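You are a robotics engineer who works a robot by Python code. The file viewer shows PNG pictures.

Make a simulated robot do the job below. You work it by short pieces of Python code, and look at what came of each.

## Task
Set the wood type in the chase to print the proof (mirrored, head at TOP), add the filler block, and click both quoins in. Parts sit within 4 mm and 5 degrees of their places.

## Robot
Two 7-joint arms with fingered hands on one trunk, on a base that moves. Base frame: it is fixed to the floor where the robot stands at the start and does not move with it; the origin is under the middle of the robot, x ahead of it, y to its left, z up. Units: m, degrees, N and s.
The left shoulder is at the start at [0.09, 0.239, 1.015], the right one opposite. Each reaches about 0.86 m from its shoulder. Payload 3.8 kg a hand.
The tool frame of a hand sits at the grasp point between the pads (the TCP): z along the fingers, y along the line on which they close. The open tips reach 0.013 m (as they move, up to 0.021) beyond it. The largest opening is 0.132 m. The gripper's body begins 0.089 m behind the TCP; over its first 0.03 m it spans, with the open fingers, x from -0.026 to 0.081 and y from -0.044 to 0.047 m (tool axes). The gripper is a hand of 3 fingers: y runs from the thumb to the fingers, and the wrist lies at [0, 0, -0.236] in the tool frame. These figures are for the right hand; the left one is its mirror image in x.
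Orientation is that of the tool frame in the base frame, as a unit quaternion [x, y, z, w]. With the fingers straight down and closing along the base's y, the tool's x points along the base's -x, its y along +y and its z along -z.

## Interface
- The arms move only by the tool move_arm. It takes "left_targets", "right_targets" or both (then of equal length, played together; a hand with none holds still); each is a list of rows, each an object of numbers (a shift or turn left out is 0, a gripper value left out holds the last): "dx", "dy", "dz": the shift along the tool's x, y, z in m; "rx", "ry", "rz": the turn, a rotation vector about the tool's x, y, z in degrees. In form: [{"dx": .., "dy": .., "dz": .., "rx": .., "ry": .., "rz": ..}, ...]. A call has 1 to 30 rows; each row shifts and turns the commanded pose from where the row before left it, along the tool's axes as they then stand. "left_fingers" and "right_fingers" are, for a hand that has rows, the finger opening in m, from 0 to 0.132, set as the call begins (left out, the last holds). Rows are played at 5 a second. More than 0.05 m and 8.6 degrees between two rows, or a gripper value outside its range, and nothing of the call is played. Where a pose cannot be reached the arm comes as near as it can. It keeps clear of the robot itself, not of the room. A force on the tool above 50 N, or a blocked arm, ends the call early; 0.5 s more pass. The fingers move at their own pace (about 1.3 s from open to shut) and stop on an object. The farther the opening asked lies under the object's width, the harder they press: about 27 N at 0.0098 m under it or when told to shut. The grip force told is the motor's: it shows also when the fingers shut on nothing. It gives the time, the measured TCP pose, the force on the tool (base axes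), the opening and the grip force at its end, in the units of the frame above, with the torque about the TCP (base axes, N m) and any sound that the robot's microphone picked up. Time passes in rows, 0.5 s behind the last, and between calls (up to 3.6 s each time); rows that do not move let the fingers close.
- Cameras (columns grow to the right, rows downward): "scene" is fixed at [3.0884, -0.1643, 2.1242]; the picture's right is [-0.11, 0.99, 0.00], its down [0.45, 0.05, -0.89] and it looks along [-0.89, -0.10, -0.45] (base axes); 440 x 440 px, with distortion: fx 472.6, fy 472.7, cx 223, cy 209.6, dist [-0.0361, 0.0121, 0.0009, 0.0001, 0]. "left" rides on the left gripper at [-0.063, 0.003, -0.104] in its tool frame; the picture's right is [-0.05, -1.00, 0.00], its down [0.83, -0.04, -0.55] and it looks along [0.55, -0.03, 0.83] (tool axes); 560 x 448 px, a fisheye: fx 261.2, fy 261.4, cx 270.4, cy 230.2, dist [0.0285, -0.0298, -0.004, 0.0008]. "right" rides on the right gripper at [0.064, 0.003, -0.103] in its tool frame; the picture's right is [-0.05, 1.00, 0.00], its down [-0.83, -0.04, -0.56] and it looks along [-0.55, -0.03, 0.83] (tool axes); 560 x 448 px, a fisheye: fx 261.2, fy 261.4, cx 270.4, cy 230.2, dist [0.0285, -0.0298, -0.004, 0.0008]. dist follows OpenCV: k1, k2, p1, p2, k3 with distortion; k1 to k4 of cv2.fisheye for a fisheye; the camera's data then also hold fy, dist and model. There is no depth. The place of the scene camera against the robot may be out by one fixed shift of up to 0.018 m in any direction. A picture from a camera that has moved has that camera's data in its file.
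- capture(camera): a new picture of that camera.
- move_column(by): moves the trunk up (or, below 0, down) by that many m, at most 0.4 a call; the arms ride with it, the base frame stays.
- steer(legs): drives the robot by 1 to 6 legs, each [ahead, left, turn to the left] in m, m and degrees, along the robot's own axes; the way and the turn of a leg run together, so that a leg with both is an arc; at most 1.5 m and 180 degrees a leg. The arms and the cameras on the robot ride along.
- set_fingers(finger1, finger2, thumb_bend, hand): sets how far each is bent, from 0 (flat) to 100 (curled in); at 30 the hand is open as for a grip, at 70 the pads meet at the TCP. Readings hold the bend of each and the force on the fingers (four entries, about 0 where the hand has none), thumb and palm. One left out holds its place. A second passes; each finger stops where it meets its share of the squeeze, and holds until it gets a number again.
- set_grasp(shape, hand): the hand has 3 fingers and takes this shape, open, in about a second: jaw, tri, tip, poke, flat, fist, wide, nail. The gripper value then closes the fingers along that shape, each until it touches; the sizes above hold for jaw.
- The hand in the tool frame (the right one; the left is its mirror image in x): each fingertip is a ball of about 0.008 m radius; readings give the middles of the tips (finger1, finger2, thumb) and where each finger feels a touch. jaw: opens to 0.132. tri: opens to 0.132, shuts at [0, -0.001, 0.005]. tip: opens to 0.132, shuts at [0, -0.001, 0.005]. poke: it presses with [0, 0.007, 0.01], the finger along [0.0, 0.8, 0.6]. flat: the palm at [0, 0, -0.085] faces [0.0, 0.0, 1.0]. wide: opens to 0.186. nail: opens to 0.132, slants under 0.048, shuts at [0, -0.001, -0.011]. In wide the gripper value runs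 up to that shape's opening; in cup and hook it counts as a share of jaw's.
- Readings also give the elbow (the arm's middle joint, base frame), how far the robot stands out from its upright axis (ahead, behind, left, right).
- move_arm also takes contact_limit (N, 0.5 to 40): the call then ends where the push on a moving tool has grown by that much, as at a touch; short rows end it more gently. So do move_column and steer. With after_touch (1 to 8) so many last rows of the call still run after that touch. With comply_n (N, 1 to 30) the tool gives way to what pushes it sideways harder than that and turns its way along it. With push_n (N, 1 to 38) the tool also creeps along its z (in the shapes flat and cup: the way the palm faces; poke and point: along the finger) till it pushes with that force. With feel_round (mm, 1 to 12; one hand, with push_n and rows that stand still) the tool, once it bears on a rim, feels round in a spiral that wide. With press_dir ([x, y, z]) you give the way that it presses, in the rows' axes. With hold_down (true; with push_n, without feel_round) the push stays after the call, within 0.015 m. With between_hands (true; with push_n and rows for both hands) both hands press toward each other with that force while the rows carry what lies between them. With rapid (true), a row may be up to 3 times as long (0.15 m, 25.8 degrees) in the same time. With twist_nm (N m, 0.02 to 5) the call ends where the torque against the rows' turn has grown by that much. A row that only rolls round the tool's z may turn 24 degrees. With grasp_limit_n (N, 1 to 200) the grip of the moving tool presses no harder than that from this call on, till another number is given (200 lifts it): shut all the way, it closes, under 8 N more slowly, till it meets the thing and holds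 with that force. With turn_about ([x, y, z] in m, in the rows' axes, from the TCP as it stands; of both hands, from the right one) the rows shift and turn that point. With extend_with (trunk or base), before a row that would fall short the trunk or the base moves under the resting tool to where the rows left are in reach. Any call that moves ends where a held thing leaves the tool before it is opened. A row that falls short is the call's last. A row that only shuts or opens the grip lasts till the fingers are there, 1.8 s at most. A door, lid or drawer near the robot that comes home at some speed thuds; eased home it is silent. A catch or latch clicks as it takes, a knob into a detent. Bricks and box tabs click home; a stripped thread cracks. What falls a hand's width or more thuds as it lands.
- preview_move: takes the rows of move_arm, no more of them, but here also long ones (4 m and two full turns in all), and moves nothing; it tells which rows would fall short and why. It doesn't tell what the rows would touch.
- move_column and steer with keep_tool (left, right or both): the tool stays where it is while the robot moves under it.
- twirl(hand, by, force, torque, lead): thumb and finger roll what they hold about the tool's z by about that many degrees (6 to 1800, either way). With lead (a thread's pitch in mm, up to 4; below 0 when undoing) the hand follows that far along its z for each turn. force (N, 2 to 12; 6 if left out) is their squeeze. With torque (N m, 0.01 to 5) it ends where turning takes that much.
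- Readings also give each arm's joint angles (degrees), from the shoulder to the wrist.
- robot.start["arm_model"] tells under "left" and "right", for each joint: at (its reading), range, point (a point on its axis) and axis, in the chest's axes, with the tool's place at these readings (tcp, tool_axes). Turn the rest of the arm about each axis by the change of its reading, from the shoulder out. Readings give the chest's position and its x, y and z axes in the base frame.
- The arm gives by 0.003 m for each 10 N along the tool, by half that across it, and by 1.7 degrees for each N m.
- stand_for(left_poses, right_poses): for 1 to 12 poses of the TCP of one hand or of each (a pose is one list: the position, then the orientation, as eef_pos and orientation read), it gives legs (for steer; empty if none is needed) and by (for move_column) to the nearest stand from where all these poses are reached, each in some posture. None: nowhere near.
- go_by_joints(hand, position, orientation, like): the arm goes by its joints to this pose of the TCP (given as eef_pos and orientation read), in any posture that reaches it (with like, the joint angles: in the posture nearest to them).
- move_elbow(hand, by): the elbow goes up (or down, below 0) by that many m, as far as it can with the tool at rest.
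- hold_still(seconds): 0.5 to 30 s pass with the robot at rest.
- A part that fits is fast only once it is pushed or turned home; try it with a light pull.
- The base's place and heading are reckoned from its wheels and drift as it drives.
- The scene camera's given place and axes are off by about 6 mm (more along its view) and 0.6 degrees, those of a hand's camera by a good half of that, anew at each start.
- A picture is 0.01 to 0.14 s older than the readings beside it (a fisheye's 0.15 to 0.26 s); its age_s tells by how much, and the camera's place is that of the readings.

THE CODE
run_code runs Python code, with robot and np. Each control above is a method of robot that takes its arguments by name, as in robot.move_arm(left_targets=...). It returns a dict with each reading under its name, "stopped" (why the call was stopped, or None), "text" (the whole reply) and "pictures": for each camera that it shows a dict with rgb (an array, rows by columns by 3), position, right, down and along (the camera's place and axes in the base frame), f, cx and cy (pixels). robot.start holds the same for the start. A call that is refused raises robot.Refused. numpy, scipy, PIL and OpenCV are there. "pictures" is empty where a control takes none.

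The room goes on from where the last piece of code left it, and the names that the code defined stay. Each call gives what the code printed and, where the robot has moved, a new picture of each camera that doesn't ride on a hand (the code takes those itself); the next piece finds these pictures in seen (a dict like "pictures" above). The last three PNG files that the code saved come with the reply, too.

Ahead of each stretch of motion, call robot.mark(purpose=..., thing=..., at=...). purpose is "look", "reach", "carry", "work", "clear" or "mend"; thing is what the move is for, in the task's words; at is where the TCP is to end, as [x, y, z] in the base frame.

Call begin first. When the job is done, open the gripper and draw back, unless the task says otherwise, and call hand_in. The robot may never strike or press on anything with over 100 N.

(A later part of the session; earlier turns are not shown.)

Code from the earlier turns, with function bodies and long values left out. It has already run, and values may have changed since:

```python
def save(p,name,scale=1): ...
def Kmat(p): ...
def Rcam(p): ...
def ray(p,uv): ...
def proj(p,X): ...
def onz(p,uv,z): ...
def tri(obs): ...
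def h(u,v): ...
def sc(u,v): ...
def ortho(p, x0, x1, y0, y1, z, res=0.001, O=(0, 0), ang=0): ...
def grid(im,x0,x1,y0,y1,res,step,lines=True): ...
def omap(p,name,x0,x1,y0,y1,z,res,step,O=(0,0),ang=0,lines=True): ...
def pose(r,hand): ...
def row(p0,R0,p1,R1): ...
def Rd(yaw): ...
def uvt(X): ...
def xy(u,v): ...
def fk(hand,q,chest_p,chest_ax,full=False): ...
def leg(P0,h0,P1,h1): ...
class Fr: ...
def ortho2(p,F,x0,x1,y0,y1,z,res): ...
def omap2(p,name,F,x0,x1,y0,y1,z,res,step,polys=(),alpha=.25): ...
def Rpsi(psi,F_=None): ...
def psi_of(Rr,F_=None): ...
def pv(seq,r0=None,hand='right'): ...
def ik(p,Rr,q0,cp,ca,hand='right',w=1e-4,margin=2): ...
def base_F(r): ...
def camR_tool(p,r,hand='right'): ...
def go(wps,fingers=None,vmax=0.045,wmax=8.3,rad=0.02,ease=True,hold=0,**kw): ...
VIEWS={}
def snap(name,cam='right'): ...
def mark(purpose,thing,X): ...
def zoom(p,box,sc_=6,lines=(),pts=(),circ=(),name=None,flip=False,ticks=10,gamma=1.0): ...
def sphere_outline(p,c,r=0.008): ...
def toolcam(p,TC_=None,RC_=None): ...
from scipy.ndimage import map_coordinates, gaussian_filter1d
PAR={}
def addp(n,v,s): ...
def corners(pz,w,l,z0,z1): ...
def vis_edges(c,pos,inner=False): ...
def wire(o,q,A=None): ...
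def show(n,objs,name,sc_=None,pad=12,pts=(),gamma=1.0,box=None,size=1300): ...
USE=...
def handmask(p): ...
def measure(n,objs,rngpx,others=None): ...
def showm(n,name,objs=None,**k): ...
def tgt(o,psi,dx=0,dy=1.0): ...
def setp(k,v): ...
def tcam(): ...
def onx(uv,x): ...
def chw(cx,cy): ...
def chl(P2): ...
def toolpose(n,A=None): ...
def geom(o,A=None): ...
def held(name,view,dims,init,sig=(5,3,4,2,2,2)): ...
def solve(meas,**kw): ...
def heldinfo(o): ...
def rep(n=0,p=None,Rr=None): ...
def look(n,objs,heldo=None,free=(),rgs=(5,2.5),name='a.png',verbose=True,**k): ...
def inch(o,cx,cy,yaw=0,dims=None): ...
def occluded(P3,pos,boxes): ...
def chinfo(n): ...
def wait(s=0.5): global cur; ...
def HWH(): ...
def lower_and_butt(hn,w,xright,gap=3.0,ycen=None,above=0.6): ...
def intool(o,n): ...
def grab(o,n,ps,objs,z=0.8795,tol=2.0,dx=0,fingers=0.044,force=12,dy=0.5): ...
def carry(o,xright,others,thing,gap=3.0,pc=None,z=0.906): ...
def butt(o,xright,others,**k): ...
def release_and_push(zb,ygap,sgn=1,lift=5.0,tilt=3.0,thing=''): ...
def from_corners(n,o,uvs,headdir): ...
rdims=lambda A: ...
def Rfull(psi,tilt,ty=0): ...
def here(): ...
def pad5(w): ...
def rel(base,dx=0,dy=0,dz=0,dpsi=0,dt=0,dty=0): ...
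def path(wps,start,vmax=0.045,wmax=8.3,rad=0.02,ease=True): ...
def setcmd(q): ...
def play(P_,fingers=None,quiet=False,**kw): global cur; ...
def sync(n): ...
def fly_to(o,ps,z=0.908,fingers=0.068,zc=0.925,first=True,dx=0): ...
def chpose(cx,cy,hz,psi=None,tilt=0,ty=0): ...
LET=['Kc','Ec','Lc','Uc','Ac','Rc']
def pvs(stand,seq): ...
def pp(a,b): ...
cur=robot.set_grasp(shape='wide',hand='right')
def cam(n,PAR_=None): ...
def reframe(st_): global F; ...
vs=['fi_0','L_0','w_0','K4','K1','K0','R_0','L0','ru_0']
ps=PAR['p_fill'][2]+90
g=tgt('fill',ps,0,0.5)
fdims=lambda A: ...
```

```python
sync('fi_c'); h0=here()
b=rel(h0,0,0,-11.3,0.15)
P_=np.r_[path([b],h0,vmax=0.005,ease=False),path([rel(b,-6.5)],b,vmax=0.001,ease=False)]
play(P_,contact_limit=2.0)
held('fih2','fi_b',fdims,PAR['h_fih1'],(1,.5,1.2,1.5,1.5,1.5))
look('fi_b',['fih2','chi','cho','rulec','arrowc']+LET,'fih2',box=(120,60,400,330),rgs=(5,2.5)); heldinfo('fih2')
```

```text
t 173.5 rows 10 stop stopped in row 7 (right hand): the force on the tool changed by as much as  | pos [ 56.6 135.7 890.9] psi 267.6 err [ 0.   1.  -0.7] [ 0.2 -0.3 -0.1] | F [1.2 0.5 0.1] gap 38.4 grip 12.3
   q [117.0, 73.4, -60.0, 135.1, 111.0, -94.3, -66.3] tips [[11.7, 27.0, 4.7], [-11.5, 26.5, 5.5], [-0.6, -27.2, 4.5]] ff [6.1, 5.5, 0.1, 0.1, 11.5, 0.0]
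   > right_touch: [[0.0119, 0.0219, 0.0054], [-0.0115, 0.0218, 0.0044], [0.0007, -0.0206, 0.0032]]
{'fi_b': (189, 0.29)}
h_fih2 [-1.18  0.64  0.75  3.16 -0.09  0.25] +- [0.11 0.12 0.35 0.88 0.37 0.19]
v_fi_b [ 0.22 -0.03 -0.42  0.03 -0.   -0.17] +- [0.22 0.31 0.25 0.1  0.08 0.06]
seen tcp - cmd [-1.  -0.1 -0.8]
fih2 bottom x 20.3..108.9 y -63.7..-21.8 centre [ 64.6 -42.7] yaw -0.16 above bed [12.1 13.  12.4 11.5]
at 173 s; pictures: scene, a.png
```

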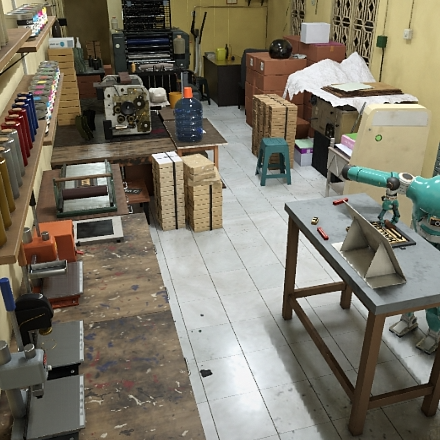

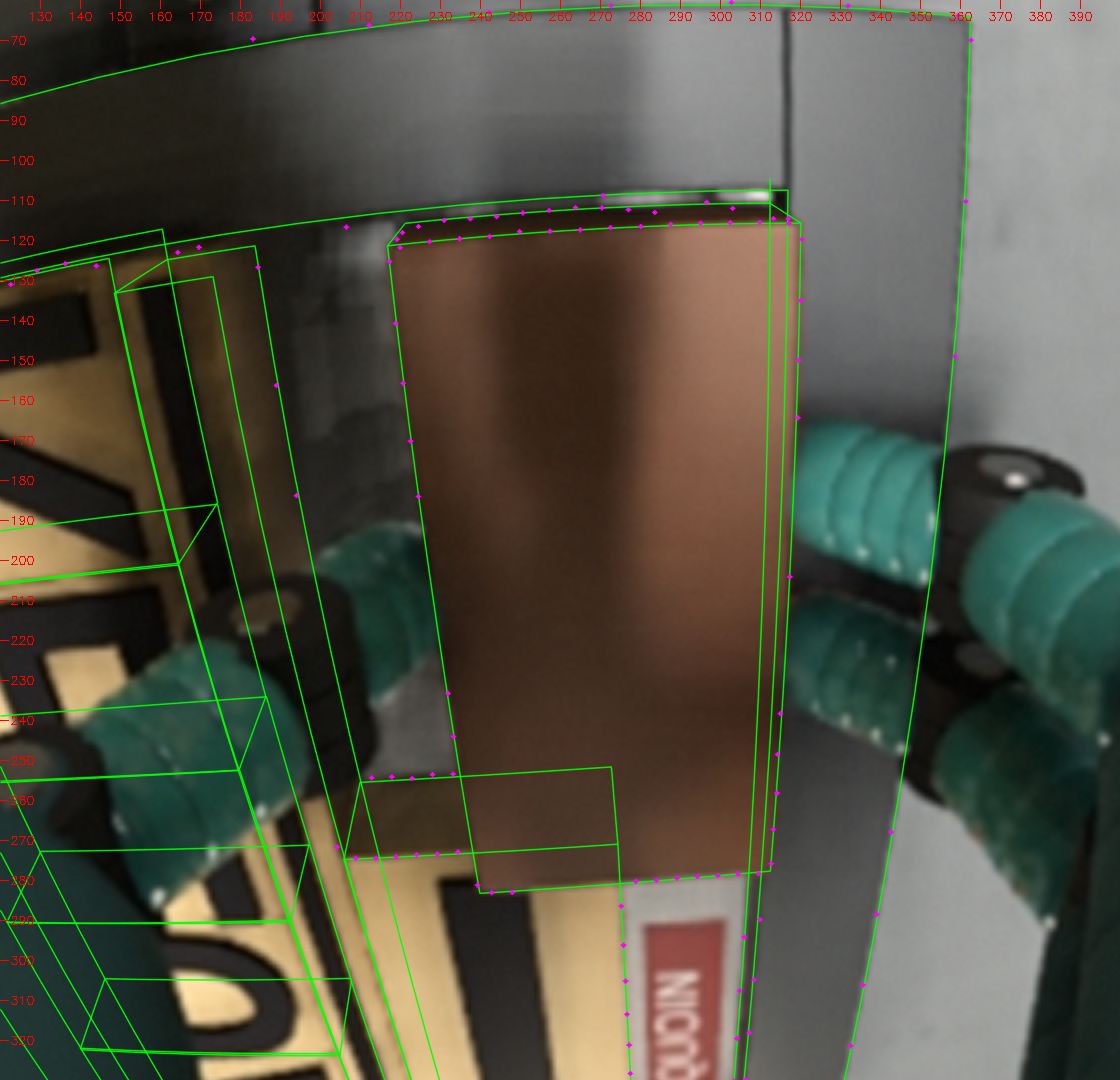

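```python
sync('fi_b'); h0=here()
play([rel(h0,0.2,0,-d) for d in [1.2,2.4,3.6,4.6,5.6,6.6,7.6]],contact_limit=2.0)
held('fih3','fi_e',fdims,PAR['h_fih2'],(1,.5,1.2,1.5,1.5,1.5))
look('fi_e',['fih3','chi','cho','rulec','arrowc']+LET,'fih3',box=(120,60,400,330),rgs=(5,2.5),size=900); heldinfo('fih3')
```

```text
t 175.1 rows 7 stop stopped in row 5 (right hand): the force on the tool changed by as much as  | pos [ 55.7 135.7 888.6] psi 267.5 err [0.  1.1 0. ] [ 0.2 -0.3 -0.1] | F [1.  0.  0.2] gap 38.5 grip 12.3
   q [116.5, 73.5, -60.1, 135.2, 110.5, -94.0, -66.5] tips [[11.7, 27.0, 4.7], [-11.5, 26.5, 5.5], [-0.6, -27.2, 4.5]] ff [7.2, 5.5, 0.0, 0.0, 11.8, 0.0]
   > right_touch: [[0.0112, 0.0225, 0.0053], [-0.0123, 0.0217, 0.0055], [0.0004, -0.0211, 0.0043]]
{'fi_e': (184, 0.32)}
h_fih3 [-1.3   0.53  0.52  3.34  0.21  0.21] +- [0.12 0.12 0.37 0.87 0.39 0.2 ]
v_fi_e [-0.86  0.02 -0.33  0.03  0.03 -0.12] +- [0.22 0.3  0.24 0.1  0.08 0.06]
seen tcp - cmd [ 0.2  0.8 -1. ]
fih3 bottom x 20.7..109.2 y -62.7..-20.9 centre [ 64.9 -41.8] yaw -0.13 above bed [9.3 9.7 9.  8.6]
at 175 s; pictures: scene, a.png
```

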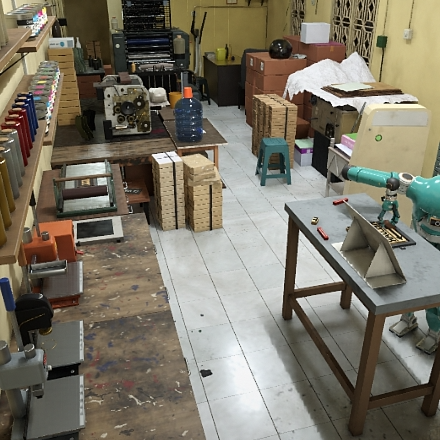

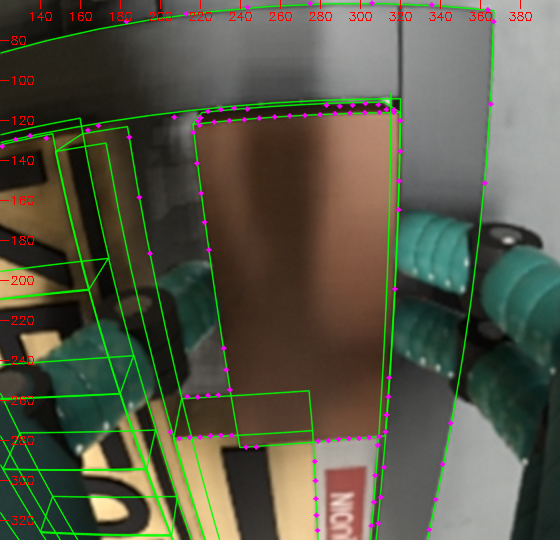

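```python
h0=here()
play([rel(h0,0,-0.3,0.3)]*3,fingers=0.0465)
inch('fill',64.9,-42,yaw=90)
look('fi_r',['fillc','chi','cho','rulec','arrowc']+LET,free=['p_fillc'],box=(120,60,400,330),rgs=(6,2.5),size=1100); chinfo('fillc')
print(chl(toolpose('fi_r')[0]),toolpose('fi_r')[0][2]*1000-PAR['zt'][0]-PAR['d_ch'][4])
```

```text
t 176.4 rows 3 stop - | pos [ 55.9 134.5 889.7] psi 267.6 err [0.2 0.2 0.8] [ 0.2 -0.3 -0.2] | F [-0.3  0.   0.1] gap 44.9 grip 0.1
   q [116.6, 73.4, -60.1, 135.3, 110.6, -94.1, -66.4] tips [[12.0, 31.0, 5.2], [-11.9, 31.2, 5.1], [0.3, -32.1, 4.0]] ff [0.0, 0.0, 0.0, 0.0, 0.5, 0.1]
   > right_mean force: [-0.09, 0.44, -0.07]
   > right_touch: [-, -, [0.001, -0.0423, 0.0047]]
{'fi_r': (190, 0.3)}
p_fillc [ 54.91 133.87 176.91] +- [0.16 0.16 0.21]
v_fi_r [-0.55  0.58 -0.07  0.05 -0.03 -0.11] +- [0.22 0.29 0.21 0.09 0.08 0.06]
seen tcp - cmd [ 0.   0.5 -0.7]
fillc x 21.1..109.7 y -64.1..-22.0 yaw 89.7  (walls 110.2 66.0)
[ 66.1415 -42.1206] 25.66178650570438
at 176 s; pictures: scene, a.png
```

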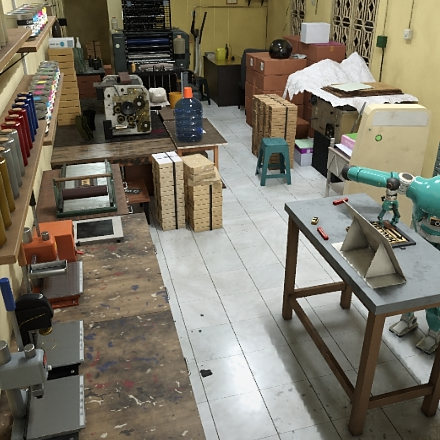

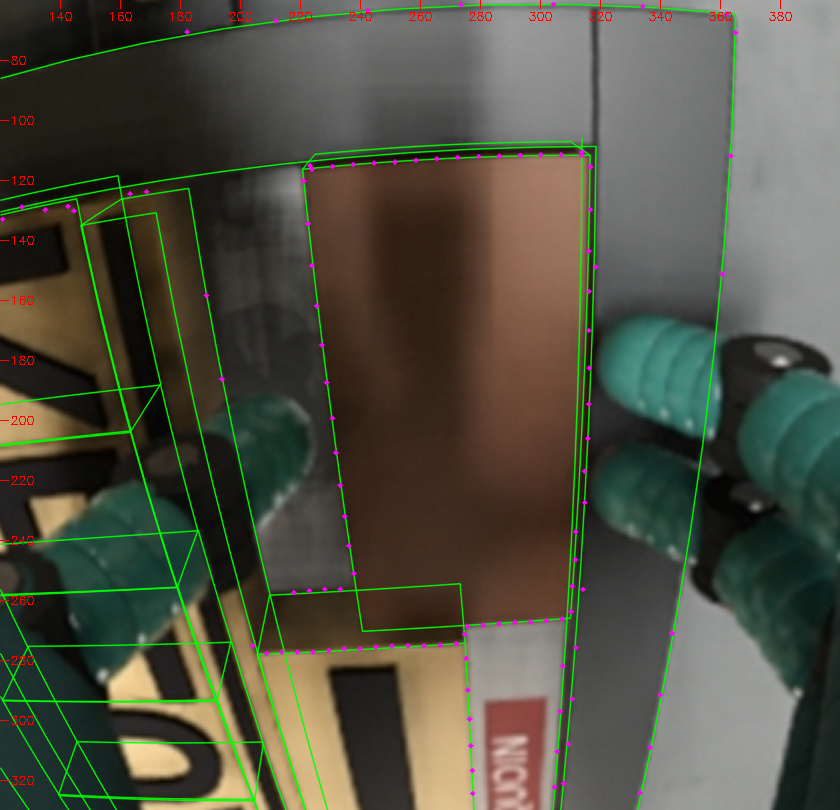

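```python
sync('fi_r')
def byball(cx,by,bh,th,yb=31.1,zb_=5.1,psi=None):
    t=np.radians(th); return chpose(cx,by+yb*np.cos(t)-zb_*np.sin(t),bh+yb*np.sin(t)+zb_*np.cos(t),psi=psi,tilt=th)
pc=here()[3]
mark('work','the filler block',byball(65.3,-50,17.5,13))
play([byball(65.8,-73.3,22,3,psi=pc),byball(65.6,-73,22,9,psi=pc),byball(65.4,-71,21.8,12,psi=pc),byball(65.3,-66,21.6,12,psi=pc),byball(65.3,-61,20.6,12.5,psi=pc),byball(65.3,-57,18.8,13,psi=pc)])
play([byball(65.3,y,17.6,13,psi=pc) for y in [-54,-52,-50.5,-49,-47.5,-46,-44.5,-43]],contact_limit=2.0)
setp('p_fillc',[*(chw(65.3,-21.5)*1000),PAR['p_ch'][2]+90])
look('fi_p',['fillc','chi','cho','rulec','arrowc']+LET,free=['p_fillc','p_arrowc'],box=(100,40,440,370),rgs=(6,2.5),size=1200); chinfo('fillc'); chinfo('arrowc')
```

```text
t 177.9 rows 6 stop - | pos [ 56.8 148.  893.4] psi 267.5 err [ 1.3 -1.   0.1] [-0.1  0.  -0.1] | F [-0.3 -0.4  0.4] gap 45.5 grip 0.1
   q [121.5, 69.8, -62.0, 141.9, 100.6, -99.4, -56.9] tips [[12.0, 31.0, 5.2], [-11.9, 31.2, 5.1], [0.3, -32.1, 4.0]] ff [0.0, 0.1, 0.0, 0.1, 0.0, 0.0]
t 179.8 rows 8 stop stopped in row 7 (right hand): the force on the tool changed by as much as  | pos [ 55.7 159.  893. ] psi 267.5 err [-0.3  0.   0.9] [-0.3 -0.  -0.1] | F [-1.  -0.6 -0.7] gap 46.5 grip 0.1
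   q [120.7, 70.5, -62.0, 140.7, 99.7, -99.4, -59.0] tips [[11.9, 32.4, 5.3], [-12.5, 32.1, 4.6], [0.3, -32.1, 4.0]] ff [0.8, 0.6, 0.0, 0.1, 0.0, 0.1]
   > right_touch: [[0.0115, 0.0253, 0.0083], [-0.011, 0.0244, 0.0081], -]
{'fi_p': (156, 0.31)}
p_arrowc [-54.19 160.41 177.42] +- [0.28 1.13 0.91]
p_fillc [ 55.91 155.8  177.57] +- [0.17 0.54 0.57]
v_fi_p [-0.69  0.59 -0.17  0.01 -0.08 -0.07] +- [0.2  0.3  0.25 0.1  0.08 0.06]
seen tcp - cmd [-0.2 -2.1  0.2]
fillc x 21.0..109.7 y -42.2..-0.0 yaw -89.7  (walls 110.2 66.0)
arrowc x -109.9..20.2 y -42.9..-0.7 yaw -89.8  (walls 110.2 66.0)
at 180 s; pictures: scene, a.png
```

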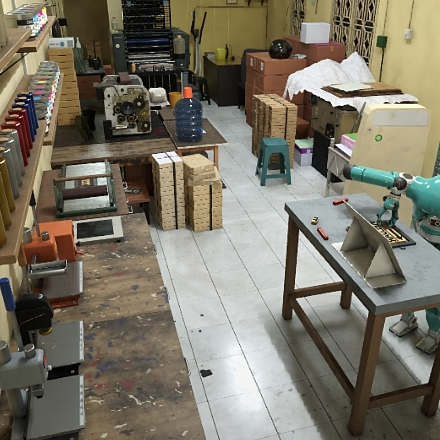

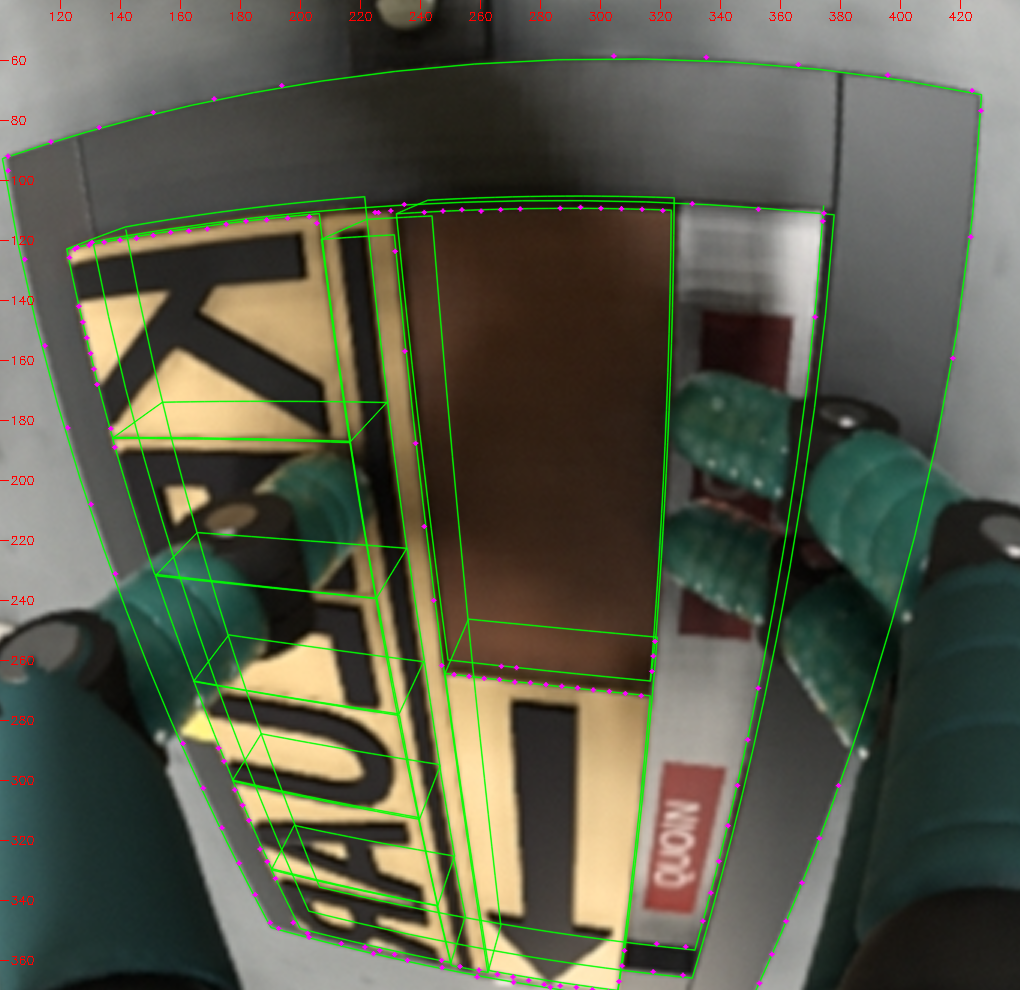

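```python
sync('fi_p')
ps=PAR['p_q2'][2]+90; g=tgt('q2',ps,0,0.6)
mark('reach','the first quoin',(*g,0.878))
h0=here(); a=rel(h0,0,-3,2)
P_=np.r_[[a],path([(a[0],a[1]+0.004,0.928,a[3],6),(g[0],g[1]-0.02,0.92,ps,-1.8),(*g,0.903,ps,-1.8)],a,rad=0.02)]
play(np.r_[P_,[P_[-1]]*3],fingers=0.036)
look('q2_0',['q2','B','F'],free=['p_q2'],box=(60,0,520,400),rgs=(6,4,2.5))
```

```text
t 182.8 rows 14 stop - | pos [ 94.6 512.6 905.1] psi 262.5 err [-0.8  3.4  2.1] [-0.  -0.   0.2] | F [-1.  -0.3 -0.9] gap 35.0 grip 0.1
   q [123.3, 48.5, -68.1, 28.1, 86.3, -103.5, -144.9] tips [[10.8, 25.2, 5.0], [-12.4, 25.8, 4.9], [-0.4, -26.9, 4.0]] ff [0.0, 0.0, 0.0, 0.0, 0.1, 0.0]
   > right_mean force: [-0.28, -0.24, 0.09]
{'q2_0': (82, 0.25)}
p_q2 [ 94.28 511.64 172.98] +- [0.6  0.68 0.25]
v_q2_0 [-0.3  -0.29  1.3  -0.02 -0.    0.01] +- [0.46 0.72 0.64 0.11 0.12 0.11]
seen tcp - cmd [-1.6  2.8  2.1]
at 183 s; pictures: scene, a.png
```

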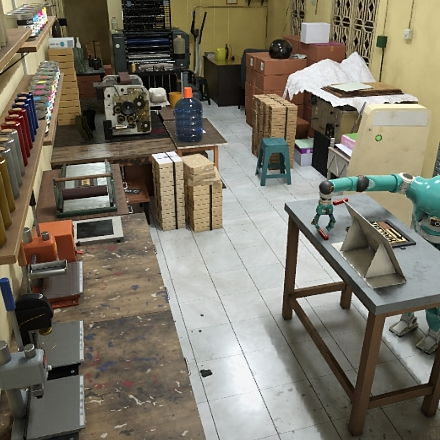

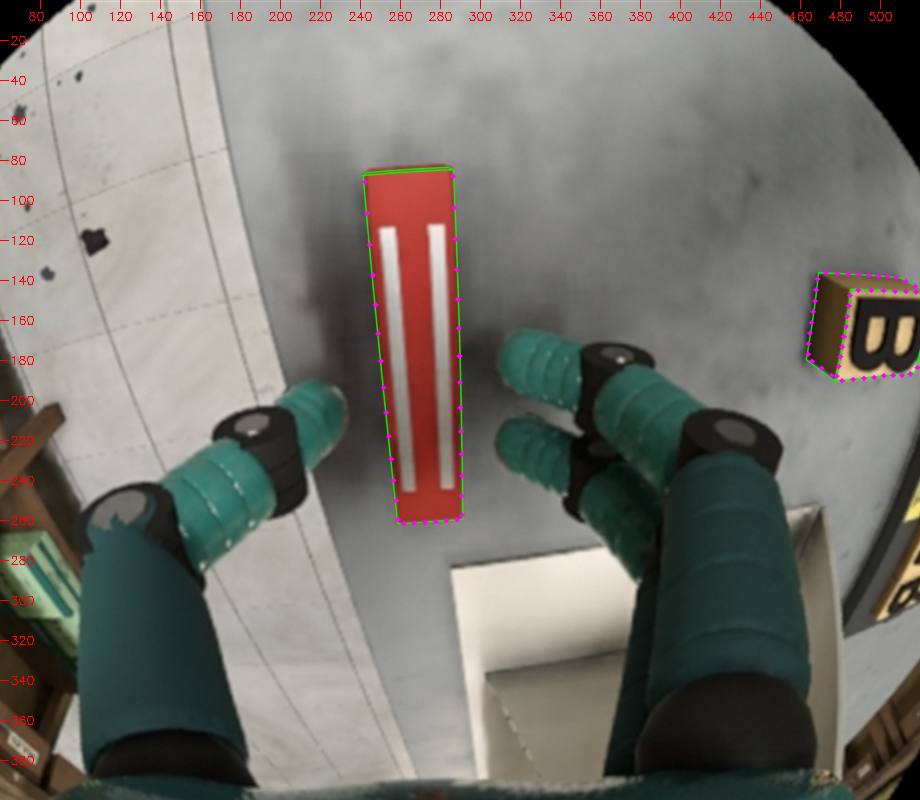

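```python
import inspect
def measure2(n,objs,rngpx):
    # adds the outline of thin end faces for red parts
    out=measure_old(n,objs,rngpx); p=VIEWS[n]; q=cam(n); im=p['rgb'].astype(float); ch=im[...,0]-im[...,2]
    for o in objs:
        if not o.startswith('q'): continue
        c=geom(o); cen=proj(q,c.mean(0))[0]; boxes=[geom(x) for x in objs if x!=o and x not in('chi','cho')]
        for i,j,kind,fv in vis_edges(c,q['position']):
            if kind!='bot': continue
            m1=proj(q,[(c[i-4]+c[j-4])/2,(c[i]+c[j])/2]); e=proj(q,c[[i,j]]); tt=(e[1]-e[0])/np.linalg.norm(e[1]-e[0]); dd=m1[1]-m1[0]
            if abs(tt[0]*dd[1]-tt[1]*dd[0])>=3: continue
            i,j=i-4,j-4
            for t in np.linspace(.15,.85,7):
                P3=c[i]+(c[j]-c[i])*t; u=proj(q,P3)[0]; g=proj(q,P3+(c[j]-c[i])*1e-3)[0]-u; g/=np.linalg.norm(g); nn=np.array([-g[1],g[0]]); nn*=np.sign((u-cen)@nn)
                if not(3<u[0]<556 and 3<u[1]<444) or p['mask'][int(u[1]),int(u[0])] or occluded(P3[None],q['position'],boxes)[0]: continue
                s=np.arange(-rngpx-1,rngpx+1.01,.25); pts=u+s[:,None,None]*nn+np.arange(-2,2.1,1)[None,:,None]*g
                G=-gaussian_filter1d(map_coordinates(ch,[pts[...,1],pts[...,0]],order=1).mean(1),2,order=1)*4; k=np.argmax(G)
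                if G[k]>8 and abs(s[k])<rngpx: out.append((o,i,j,t,*(u+s[k]*nn),*nn,1.0))
    return out
measure_old=measure; measure=measure2
look('q2_0',['q2','B','F'],free=['p_q2'],name=None,rgs=(4,2.5))
sync('q2_0'); ps=PAR['p_q2'][2]+90; g=tgt('q2',ps,0,0.5)
go([(*g,0.899,ps,-1.8),(*g,0.8778,ps,-1.8)],vmax=0.007,rad=0.003,hold=2)
look('q2_d',['q2','B','F'],verbose=False,box=(130,40,520,340),size=900); print(intool('q2','q2_d').round(1), toolpose('q2_d')[0])
```

```text
{'q2_0': (89, 0.3)}
p_q2 [ 95.17 510.72 173.08] +- [0.42 0.51 0.27]
v_q2_0 [-0.2   0.44  0.36  0.03  0.05  0.01] +- [0.45 0.64 0.46 0.11 0.11 0.11]
seen tcp - cmd [-1.9  2.   1.1]
t 184.3 rows 7 stop - | pos [ 98.1 508.5 878.5] psi 263.1 err [ 3.  -1.7  0.7] [-0. -0.  0.] | F [0.6 0.6 0.5] gap 35.0 grip 0.1
   q [119.1, 51.7, -66.7, 36.0, 86.8, -101.5, -141.5] tips [[10.8, 25.2, 5.0], [-12.4, 25.8, 4.9], [-0.4, -26.9, 4.0]] ff [0.0, 0.0, 0.0, 0.0, 0.0, 0.1]
   > right_mean force: [-0.06, 0.19, -0.03]
seen tcp - cmd [ 1.8 -2.   1. ]
[-2.1 -2.3  1.4] [0.097  0.5083 0.8788]
at 184 s; pictures: scene, a.png
```

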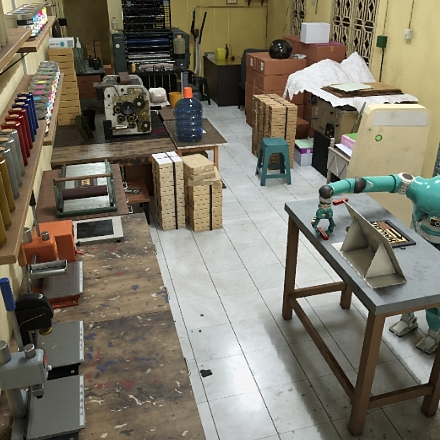

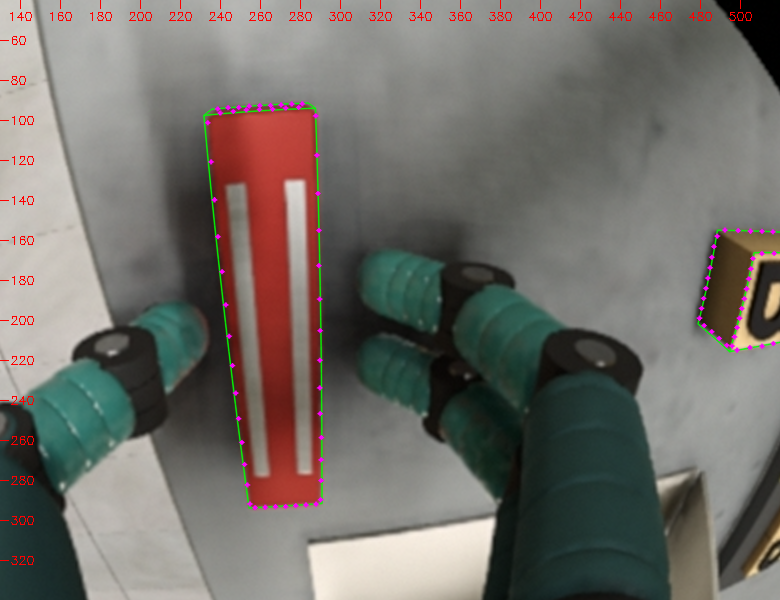

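```python
go([here()],fingers=0.012,grasp_limit_n=12,hold=2)
qdims=lambda A:(A['d_q'][1],A['d_q'][0],A['d_q'][2])
held('qh','q2_g',qdims,(-2.1,-0.3,1.4,1.8,0,0),(2,.7,1.2,1.5,1.5,2))
look('q2_g',['qh','B'],'qh',box=(130,60,450,320),size=900,name='b.png')
if min(cur['right_finger forces'][:2])>2 and PAR['h_qh'][2]<2.5:
    pc=PAR['p_ch'][2]+180; t=chw(-54.3-PAR['h_qh'][0],-58.5); mark('carry','the first quoin',(*t,0.89)); h_=here()
    go([(h_[0],h_[1]-0.004,0.918,h_[3],-1.8),(0.09,0.28,0.925,265,1),(t[0]+0.01,t[1]+0.005,0.922,pc,7),(*t,0.905,pc,7.2)],hold=3,rad=0.03)
    held('qh1','q2_c',qdims,PAR['h_qh'],(1,.5,1.2,1.5,1.5,1.5))
    look('q2_c',['qh1','chi','cho','rulec','arrowc','fillc']+LET,'qh1',box=(40,0,500,390),rgs=(7,4,2.5)); heldinfo('qh1'); print(chl(geom('qh1')).round(1))
```

```text
t 185.9 rows 3 stop - | pos [ 98.  508.4 878.3] psi 263.1 err [ 2.9 -1.9  0.5] [-0.1  0.1  0. ] | F [-0.  -0.1  0.1] gap 18.6 grip 12.0
   q [119.1, 51.7, -66.7, 36.1, 86.8, -101.5, -141.5] tips [[12.0, 17.4, 5.1], [-12.5, 16.2, 5.2], [-0.3, -16.7, 3.7]] ff [5.2, 5.1, 0.0, 0.0, 10.0, 0.0]
   > right_mean force: [0.23, 0.06, 0.08]
   > right_touch: [[0.0121, 0.0108, 0.0052], [-0.0112, 0.0104, 0.0051], [0.0, -0.0103, 0.004]]
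{'q2_g': (82, 0.19)}
h_qh [-1.55  0.09  1.8   1.81 -1.42  0.21] +- [0.15 0.13 0.56 1.29 0.57 0.2 ]
v_q2_g [-0.33 -0.99 -0.94 -0.04  0.01  0.02] +- [0.43 0.8  0.65 0.11 0.12 0.11]
seen tcp - cmd [ 1.4 -2.6 -0.3]
t 189.1 rows 15 stop - | pos [-60.7 123.9 906.7] psi 267.3 err [ 3.1 -0.2  1.7] [ 0. -0. -0.] | F [-0.1  0.  -1.3] gap 18.4 grip 11.0
   q [126.7, 47.5, -65.0, 122.6, 101.4, -100.1, -52.6] tips [[13.0, 16.0, 4.7], [-11.5, 16.5, 4.5], [-0.3, -16.7, 3.7]] ff [5.0, 5.0, 0.0, 0.0, 9.7, 0.0]
   > right_mean force: [0.36, 0.41, -1.29]
   > right_touch: [[0.0118, 0.0106, 0.0059], [-0.0103, 0.0111, 0.0056], [0.0002, -0.0102, 0.0035]]
{'q2_c': (122, 0.27)}
h_qh1 [-1.75 -0.31  2.59  0.7  -1.8  -0.17] +- [0.17 0.13 0.67 1.19 0.68 0.19]
v_q2_c [ 0.07  0.33 -1.42 -0.03  0.01 -0.  ] +- [0.29 0.28 0.29 0.1  0.1  0.09]
seen tcp - cmd [ 2.2 -2.   0.5]
qh1 bottom x -107.0..1.4 y -68.8..-46.0 centre [-52.8 -57.4] yaw 0.34 above bed [23.2 27.  23.9 20.2]
[[   1.9  -48.3]
 [-106.4  -49.5]
 [-106.3  -71.1]
 [   2.   -70. ]
 [   1.3  -46. ]
 [-107.   -47.1]
 [-106.9  -68.8]
 [   1.4  -67.6]]
at 189 s; pictures: scene, b.png, a.png
```

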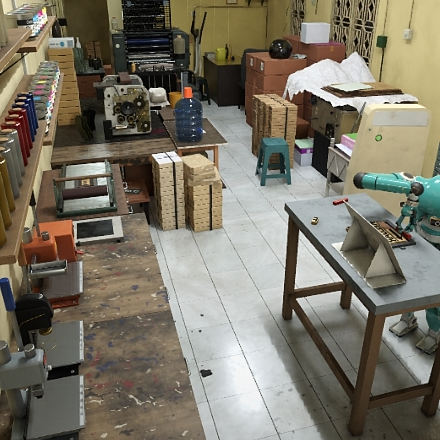

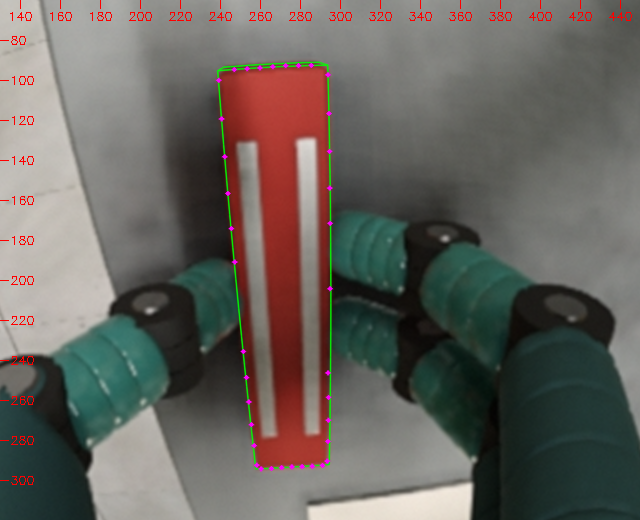

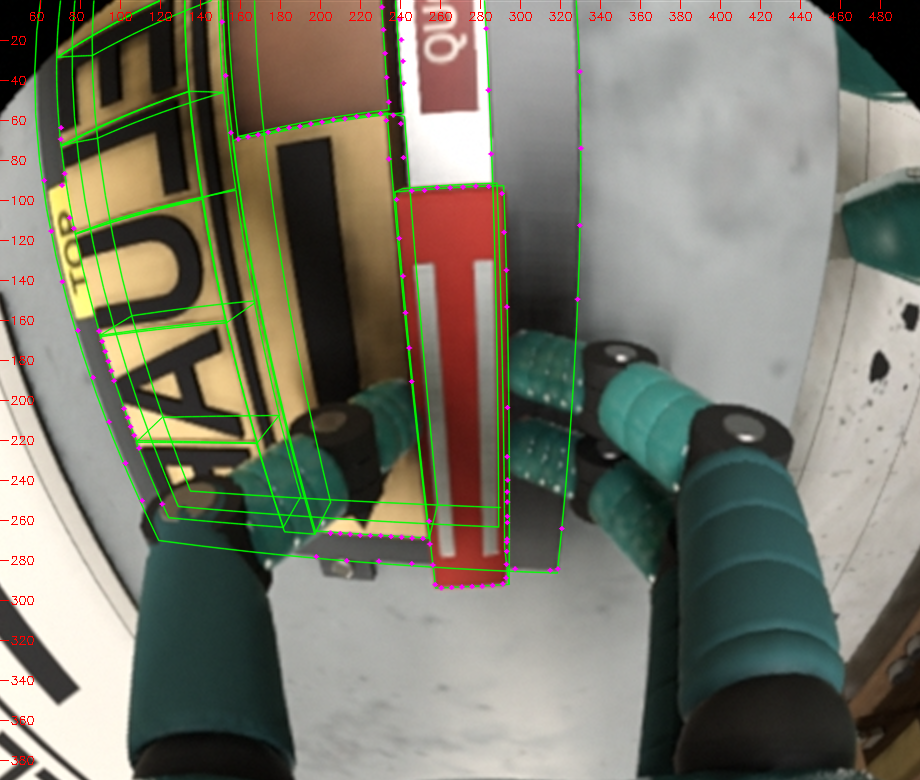

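```python
vs=['fi_0','fi_d','q2_0','q2_d','K1','K0','R_0','L0','K2b']
for k in range(2):
    M_={n:measure(n,USE[n],2.5) for n in vs}
    solve(M_,free=['v_'+n for n in vs]+['p_q1','p_q2','d_q'],verbose=2*k,sig=.5)
setp('h_qh',(-1.8,0,1.5,1.8,0,0)); 
look('q2_g',['qh','B'],'qh',name=None,rgs=(3,2.5))
setp('h_qh1',PAR['h_qh']); look('q2_c',['qh1','chi','cho','rulec','arrowc','fillc']+LET,'qh1',box=(200,70,330,310),rgs=(3,2.5),size=1300); heldinfo('qh1'); print(chl(geom('qh1')).round(1))
```

```text
{'fi_0': (150, 0.15), 'fi_d': (148, 0.18), 'q2_0': (91, 0.23), 'q2_d': (99, 0.26), 'K1': (117, 0.21), 'K0': (304, 0.19), 'R_0': (127, 0.37), 'L0': (134, 0.14), 'K2b': (95, 0.21)}
d_q [ 21.53 108.5   17.04] +- [0.11 0.32 0.18]
p_q1 [416.5  214.64 103.84] +- [0.14 0.28 0.17]
p_q2 [ 95.3  509.85 172.81] +- [0.19 0.18 0.11]
v_K0 [ 0.24  0.01 -0.1   0.07 -0.02 -0.02] +- [0.18 0.23 0.37 0.06 0.05 0.04]
v_L0 [ 0.76 -0.19 -0.65  0.06 -0.04  0.01] +- [0.55 0.47 0.49 0.09 0.1  0.08]
v_K1 [ 0.58 -0.21 -0.24  0.   -0.01  0.02] +- [0.36 0.36 0.39 0.11 0.09 0.09]
v_K2b [-0.52  2.29  0.94  0.05  0.04  0.07] +- [0.32 0.32 0.46 0.11 0.11 0.09]
v_R_0 [-0.45  0.43  0.33 -0.02  0.07 -0.02] +- [0.28 0.31 0.22 0.1  0.1  0.08]
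v_fi_0 [-0.38  1.24 -0.93 -0.04  0.02  0.07] +- [0.27 0.29 0.25 0.1  0.1  0.06]
v_fi_d [ 0.43  0.98 -0.15 -0.01  0.   -0.04] +- [0.21 0.24 0.22 0.1  0.1  0.06]
v_q2_0 [-0.67  1.33 -0.15 -0.    0.01 -0.08] +- [0.32 0.33 0.36 0.1  0.11 0.07]
v_q2_d [-0.76 -0.85 -0.08 -0.12 -0.01  0.01] +- [0.28 0.3  0.32 0.1  0.11 0.07]
{'q2_g': (82, 0.15)}
h_qh [-1.52  0.04  1.2   1.82 -0.75  0.31] +- [0.15 0.11 0.54 1.29 0.55 0.17]
v_q2_g [-0.33 -1.   -0.94 -0.04  0.01  0.02] +- [0.43 0.8  0.65 0.11 0.12 0.11]
seen tcp - cmd [160.4 383.5 -27.5]
{'q2_c': (123, 0.29)}
h_qh1 [-1.98 -0.39  2.47  1.52 -1.46  0.05] +- [0.17 0.14 0.63 1.29 0.65 0.19]
v_q2_c [ 0.07  0.33 -1.42 -0.03  0.01 -0.  ] +- [0.29 0.28 0.29 0.1  0.1  0.09]
seen tcp - cmd [ 2.2 -2.   0.5]
qh1 bottom x -107.2..1.3 y -68.1..-46.1 centre [-53.  -57.1] yaw 0.11 above bed [23.8 27.  23.7 20.5]
[[   1.8  -48.7]
 [-106.7  -49.4]
 [-106.6  -70.7]
 [   1.8  -70. ]
 [   1.3  -46.1]
 [-107.2  -46.8]
 [-107.2  -68.1]
 [   1.3  -67.4]]
at 189 s; pictures: a.png
```

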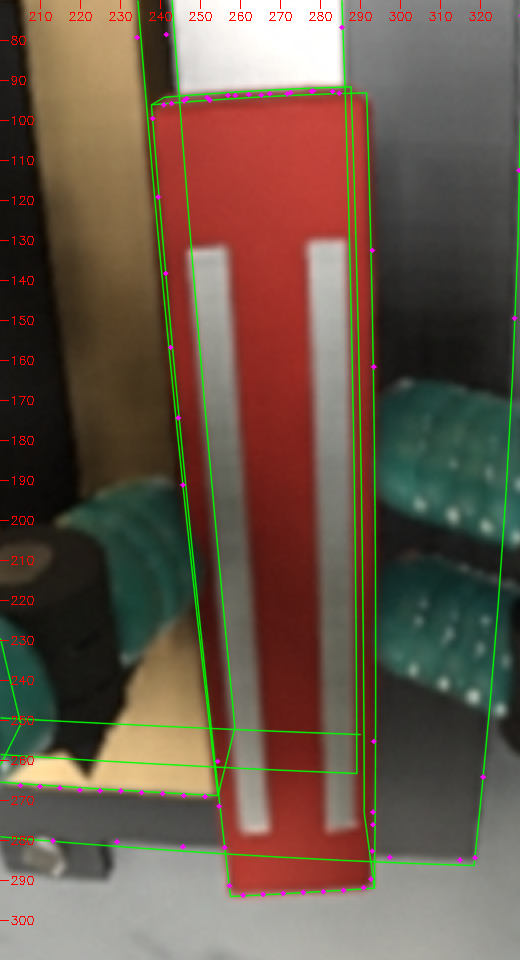

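```python
sync('q2_c'); h0=here()
b=rel(h0,-1.3,0.5,-9.8,-0.1)
P_=np.r_[path([b],h0,vmax=0.005,ease=False),path([rel(b,0,6)],b,vmax=0.001,ease=False)]
play(P_,contact_limit=2.0)
held('qh2','q2_b',qdims,(-1.8,-0.2,1.8,1.6,-0.8,0.1),(1,.5,1.2,1.5,1.5,1.5))
look('q2_b',['qh2','chi','cho','rulec','arrowc','fillc']+LET,'qh2',box=(170,40,380,320),rgs=(4,2.5),size=1300); heldinfo('qh2'); print(chl(geom('qh2')).round(1))
```

```text
t 190.4 rows 8 stop stopped in row 4 (right hand): the force on the tool changed by as much as  | pos [-61.4 123.5 895.4] psi 267.3 err [ 1.4 -0.1 -0.3] [ 0.1 -0.  -0. ] | F [-0.6  0.4 -0.2] gap 18.4 grip 11.8
   q [125.5, 47.2, -65.9, 123.1, 99.7, -99.5, -52.5] tips [[13.0, 16.0, 4.7], [-11.5, 16.5, 4.5], [-0.3, -16.7, 3.7]] ff [5.0, 4.9, 0.1, 0.1, 10.8, 0.0]
   > right_touch: [[0.0122, 0.0108, 0.0054], [-0.0113, 0.0109, 0.0042], [0.0007, -0.0113, 0.0054]]
{'q2_b': (122, 0.26)}
h_qh2 [-1.98 -0.4   1.81  1.03 -0.84  0.02] +- [0.16 0.12 0.67 1.27 0.66 0.18]
v_q2_b [-1.04 -0.98 -0.57 -0.09  0.    0.01] +- [0.26 0.25 0.27 0.1  0.1  0.09]
seen tcp - cmd [ 0.5 -0.1 -1.6]
qh2 bottom x -107.8..0.7 y -67.0..-45.0 centre [-53.6 -56. ] yaw 0.18 above bed [13.5 15.7 12.5 10.3]
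[[   1.   -47.5]
 [-107.5  -48.2]
 [-107.4  -69.5]
 [   1.1  -68.8]
 [   0.6  -45. ]
 [-107.8  -45.7]
 [-107.8  -67. ]
 [   0.7  -66.3]]
at 190 s; pictures: scene, a.png
```

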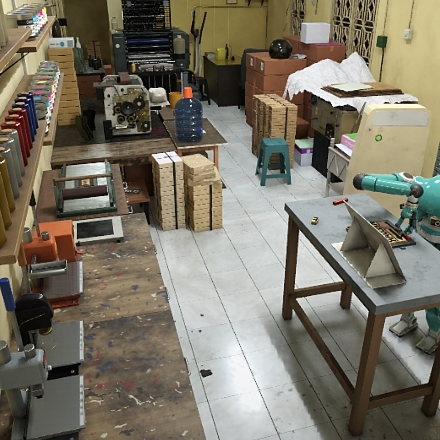

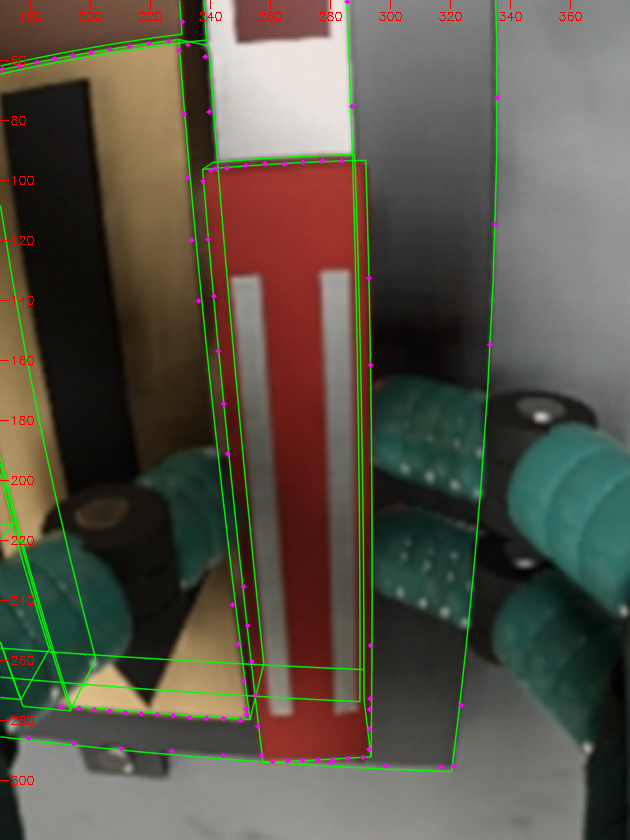

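```python
sync('q2_b'); h0=here()
play([rel(h0,-0.3,0.8,0.7),rel(h0,-0.6,1.4,0.1,0,2),rel(h0,-0.8,1.5,-0.7,0,5),rel(h0,-0.8,2.3,-0.7,0,5),rel(h0,-0.8,3.1,-0.7,0,5)],contact_limit=2.5)
held('qh3','q2_e',qdims,PAR['h_qh2'],(1,.5,1.2,1.5,1.5,1.5))
look('q2_e',['qh3','chi','cho','rulec','arrowc','fillc']+LET,'qh3',box=(170,40,380,320),rgs=(4,2.5),size=1300); heldinfo('qh3'); print(chl(geom('qh3')).round(1))
```

```text
t 191.7 rows 5 stop - | pos [-63.8 126.5 893.6] psi 267.4 err [-0.8 -0.1  0.2] [ 0.2 -0.3 -0.1] | F [ 0.4 -0.8 -0.2] gap 18.3 grip 11.5
   q [129.7, 46.6, -70.8, 125.2, 97.2, -97.9, -49.7] tips [[13.0, 16.0, 4.7], [-11.5, 16.5, 4.5], [-0.3, -16.7, 3.7]] ff [5.6, 5.5, 0.0, 0.0, 9.3, 0.0]
   > right_touch: [[0.0122, 0.011, 0.0043], [-0.0122, 0.0108, 0.0047], [-0.0004, -0.0108, 0.0034]]
{'q2_e': (110, 0.18)}
h_qh3 [-2.07 -0.38  2.06  0.57 -1.05 -0.05] +- [0.17 0.12 0.67 1.26 0.66 0.18]
v_q2_e [-1.35 -0.35  0.34 -0.07  0.03 -0.05] +- [0.27 0.25 0.28 0.1  0.1  0.09]
seen tcp - cmd [-0.8 -1.6  0.4]
qh3 bottom x -109.6..-1.0 y -64.1..-42.0 centre [-55.3 -53. ] yaw 0.23 above bed [13.9 16.6 11.7  9. ]
[[  -0.7  -45.9]
 [-109.1  -47. ]
 [-109.   -67.9]
 [  -0.6  -66.8]
 [  -1.1  -42. ]
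 [-109.6  -43.1]
 [-109.5  -64.1]
 [  -1.   -63. ]]
at 192 s; pictures: scene, a.png
```

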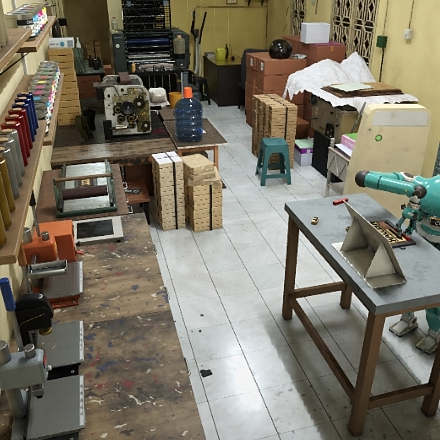

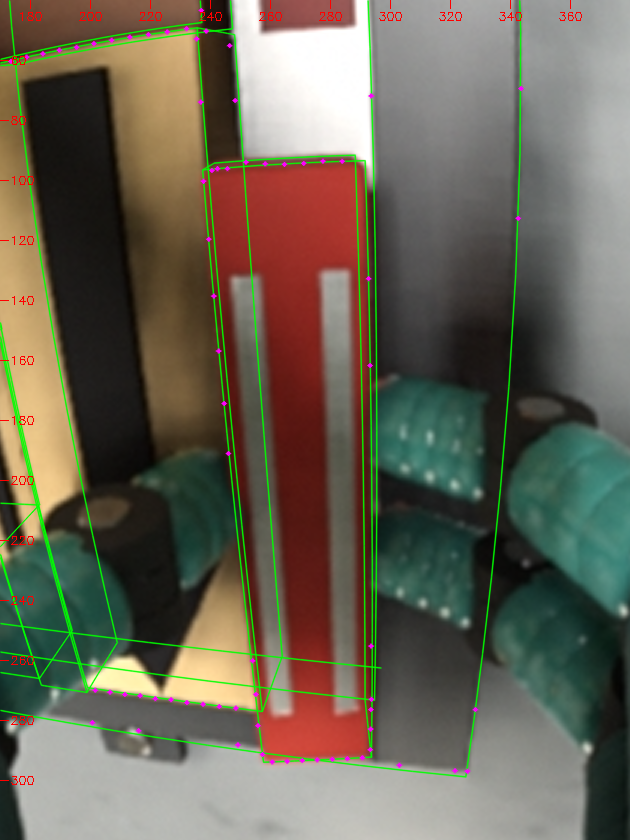

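```python
h0=here()
play([rel(h0,0.8,-0.2,-0.3),rel(h0,1.4,-0.3,-0.9),rel(h0,1.4,-0.3,-1.6)],contact_limit=2.0)
held('qh4','q2_f',qdims,PAR['h_qh3'],(1,.5,1.2,1.5,1.5,1.5))
look('q2_f',['qh4','chi','cho','rulec','arrowc','fillc']+LET,'qh4',name=None,rgs=(4,2.5)); heldinfo('qh4')
cc=chl(geom('qh4')[4:])
if cc[:,0].min()>-109.3 and cc[:,1].min()>-65.2:
    h0=here(); play([rel(h0,0,0,0.3)]*3,fingers=0.027)
    inch('q2',-54.5,-54,yaw=90)
    look('q2_r',['q2c','chi','cho','rulec','arrowc','fillc']+LET,free=['p_q2c'],box=(170,40,380,320),rgs=(6,2.5),size=1300); chinfo('q2c')
```

```text
t 193.1 rows 3 stop stopped in row 3 (right hand): the force on the tool changed by as much as  | pos [-61.3 126.5 892.1] psi 267.3 err [0.3 0.3 0. ] [ 0.2 -0.3  0. ] | F [-0.1 -1.7  0.5] gap 18.4 grip 11.4
   q [129.6, 46.8, -70.7, 125.5, 97.2, -97.9, -49.6] tips [[12.1, 16.9, 5.3], [-11.5, 16.5, 4.5], [-0.3, -16.7, 3.7]] ff [5.4, 5.5, 0.0, 0.1, 11.1, 0.1]
   > right_touch: [[0.0114, 0.0109, 0.0049], [-0.0125, 0.0106, 0.0049], [0.0002, -0.0121, 0.0042]]
{'q2_f': (110, 0.17)}
h_qh4 [-1.99 -0.26  2.12  0.2  -1.42 -0.  ] +- [0.17 0.12 0.68 1.27 0.68 0.18]
v_q2_f [-0.9   0.23 -0.7  -0.02  0.02 -0.01] +- [0.26 0.24 0.28 0.1  0.1  0.09]
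seen tcp - cmd [-0.9 -0.9 -0. ]
qh4 bottom x -108.3..0.2 y -63.8..-41.9 centre [-54.1 -52.9] yaw 0.09 above bed [11.5 15.  10.3  6.8]
t 194.4 rows 3 stop - | pos [-60.8 126.9 894.8] psi 267.3 err [0.8 0.7 2.4] [ 0.2 -0.3  0. ] | F [-0.3 -0.4  0.7] gap 26.3 grip 0.1
   q [129.5, 46.9, -70.7, 125.4, 97.2, -97.9, -49.8] tips [[12.1, 20.9, 5.0], [-11.7, 21.4, 4.8], [-0.5, -21.5, 4.6]] ff [0.3, 0.1, 0.1, 0.1, 0.2, 0.1]
   > right_mean force: [-0.56, 0.29, 0.14]
{'q2_r': (130, 0.31)}
p_q2c [-64.79 129.49 176.97] +- [0.19 0.21 0.24]
v_q2_r [-1.56  1.49 -1.47 -0.05  0.02  0.  ] +- [0.26 0.23 0.25 0.09 0.1  0.09]
seen tcp - cmd [-0.6 -0.1 -0.3]
q2c x -108.3..0.3 y -64.2..-42.2 yaw 89.7  (walls 110.2 66.0)
at 194 s; pictures: scene, a.png
```

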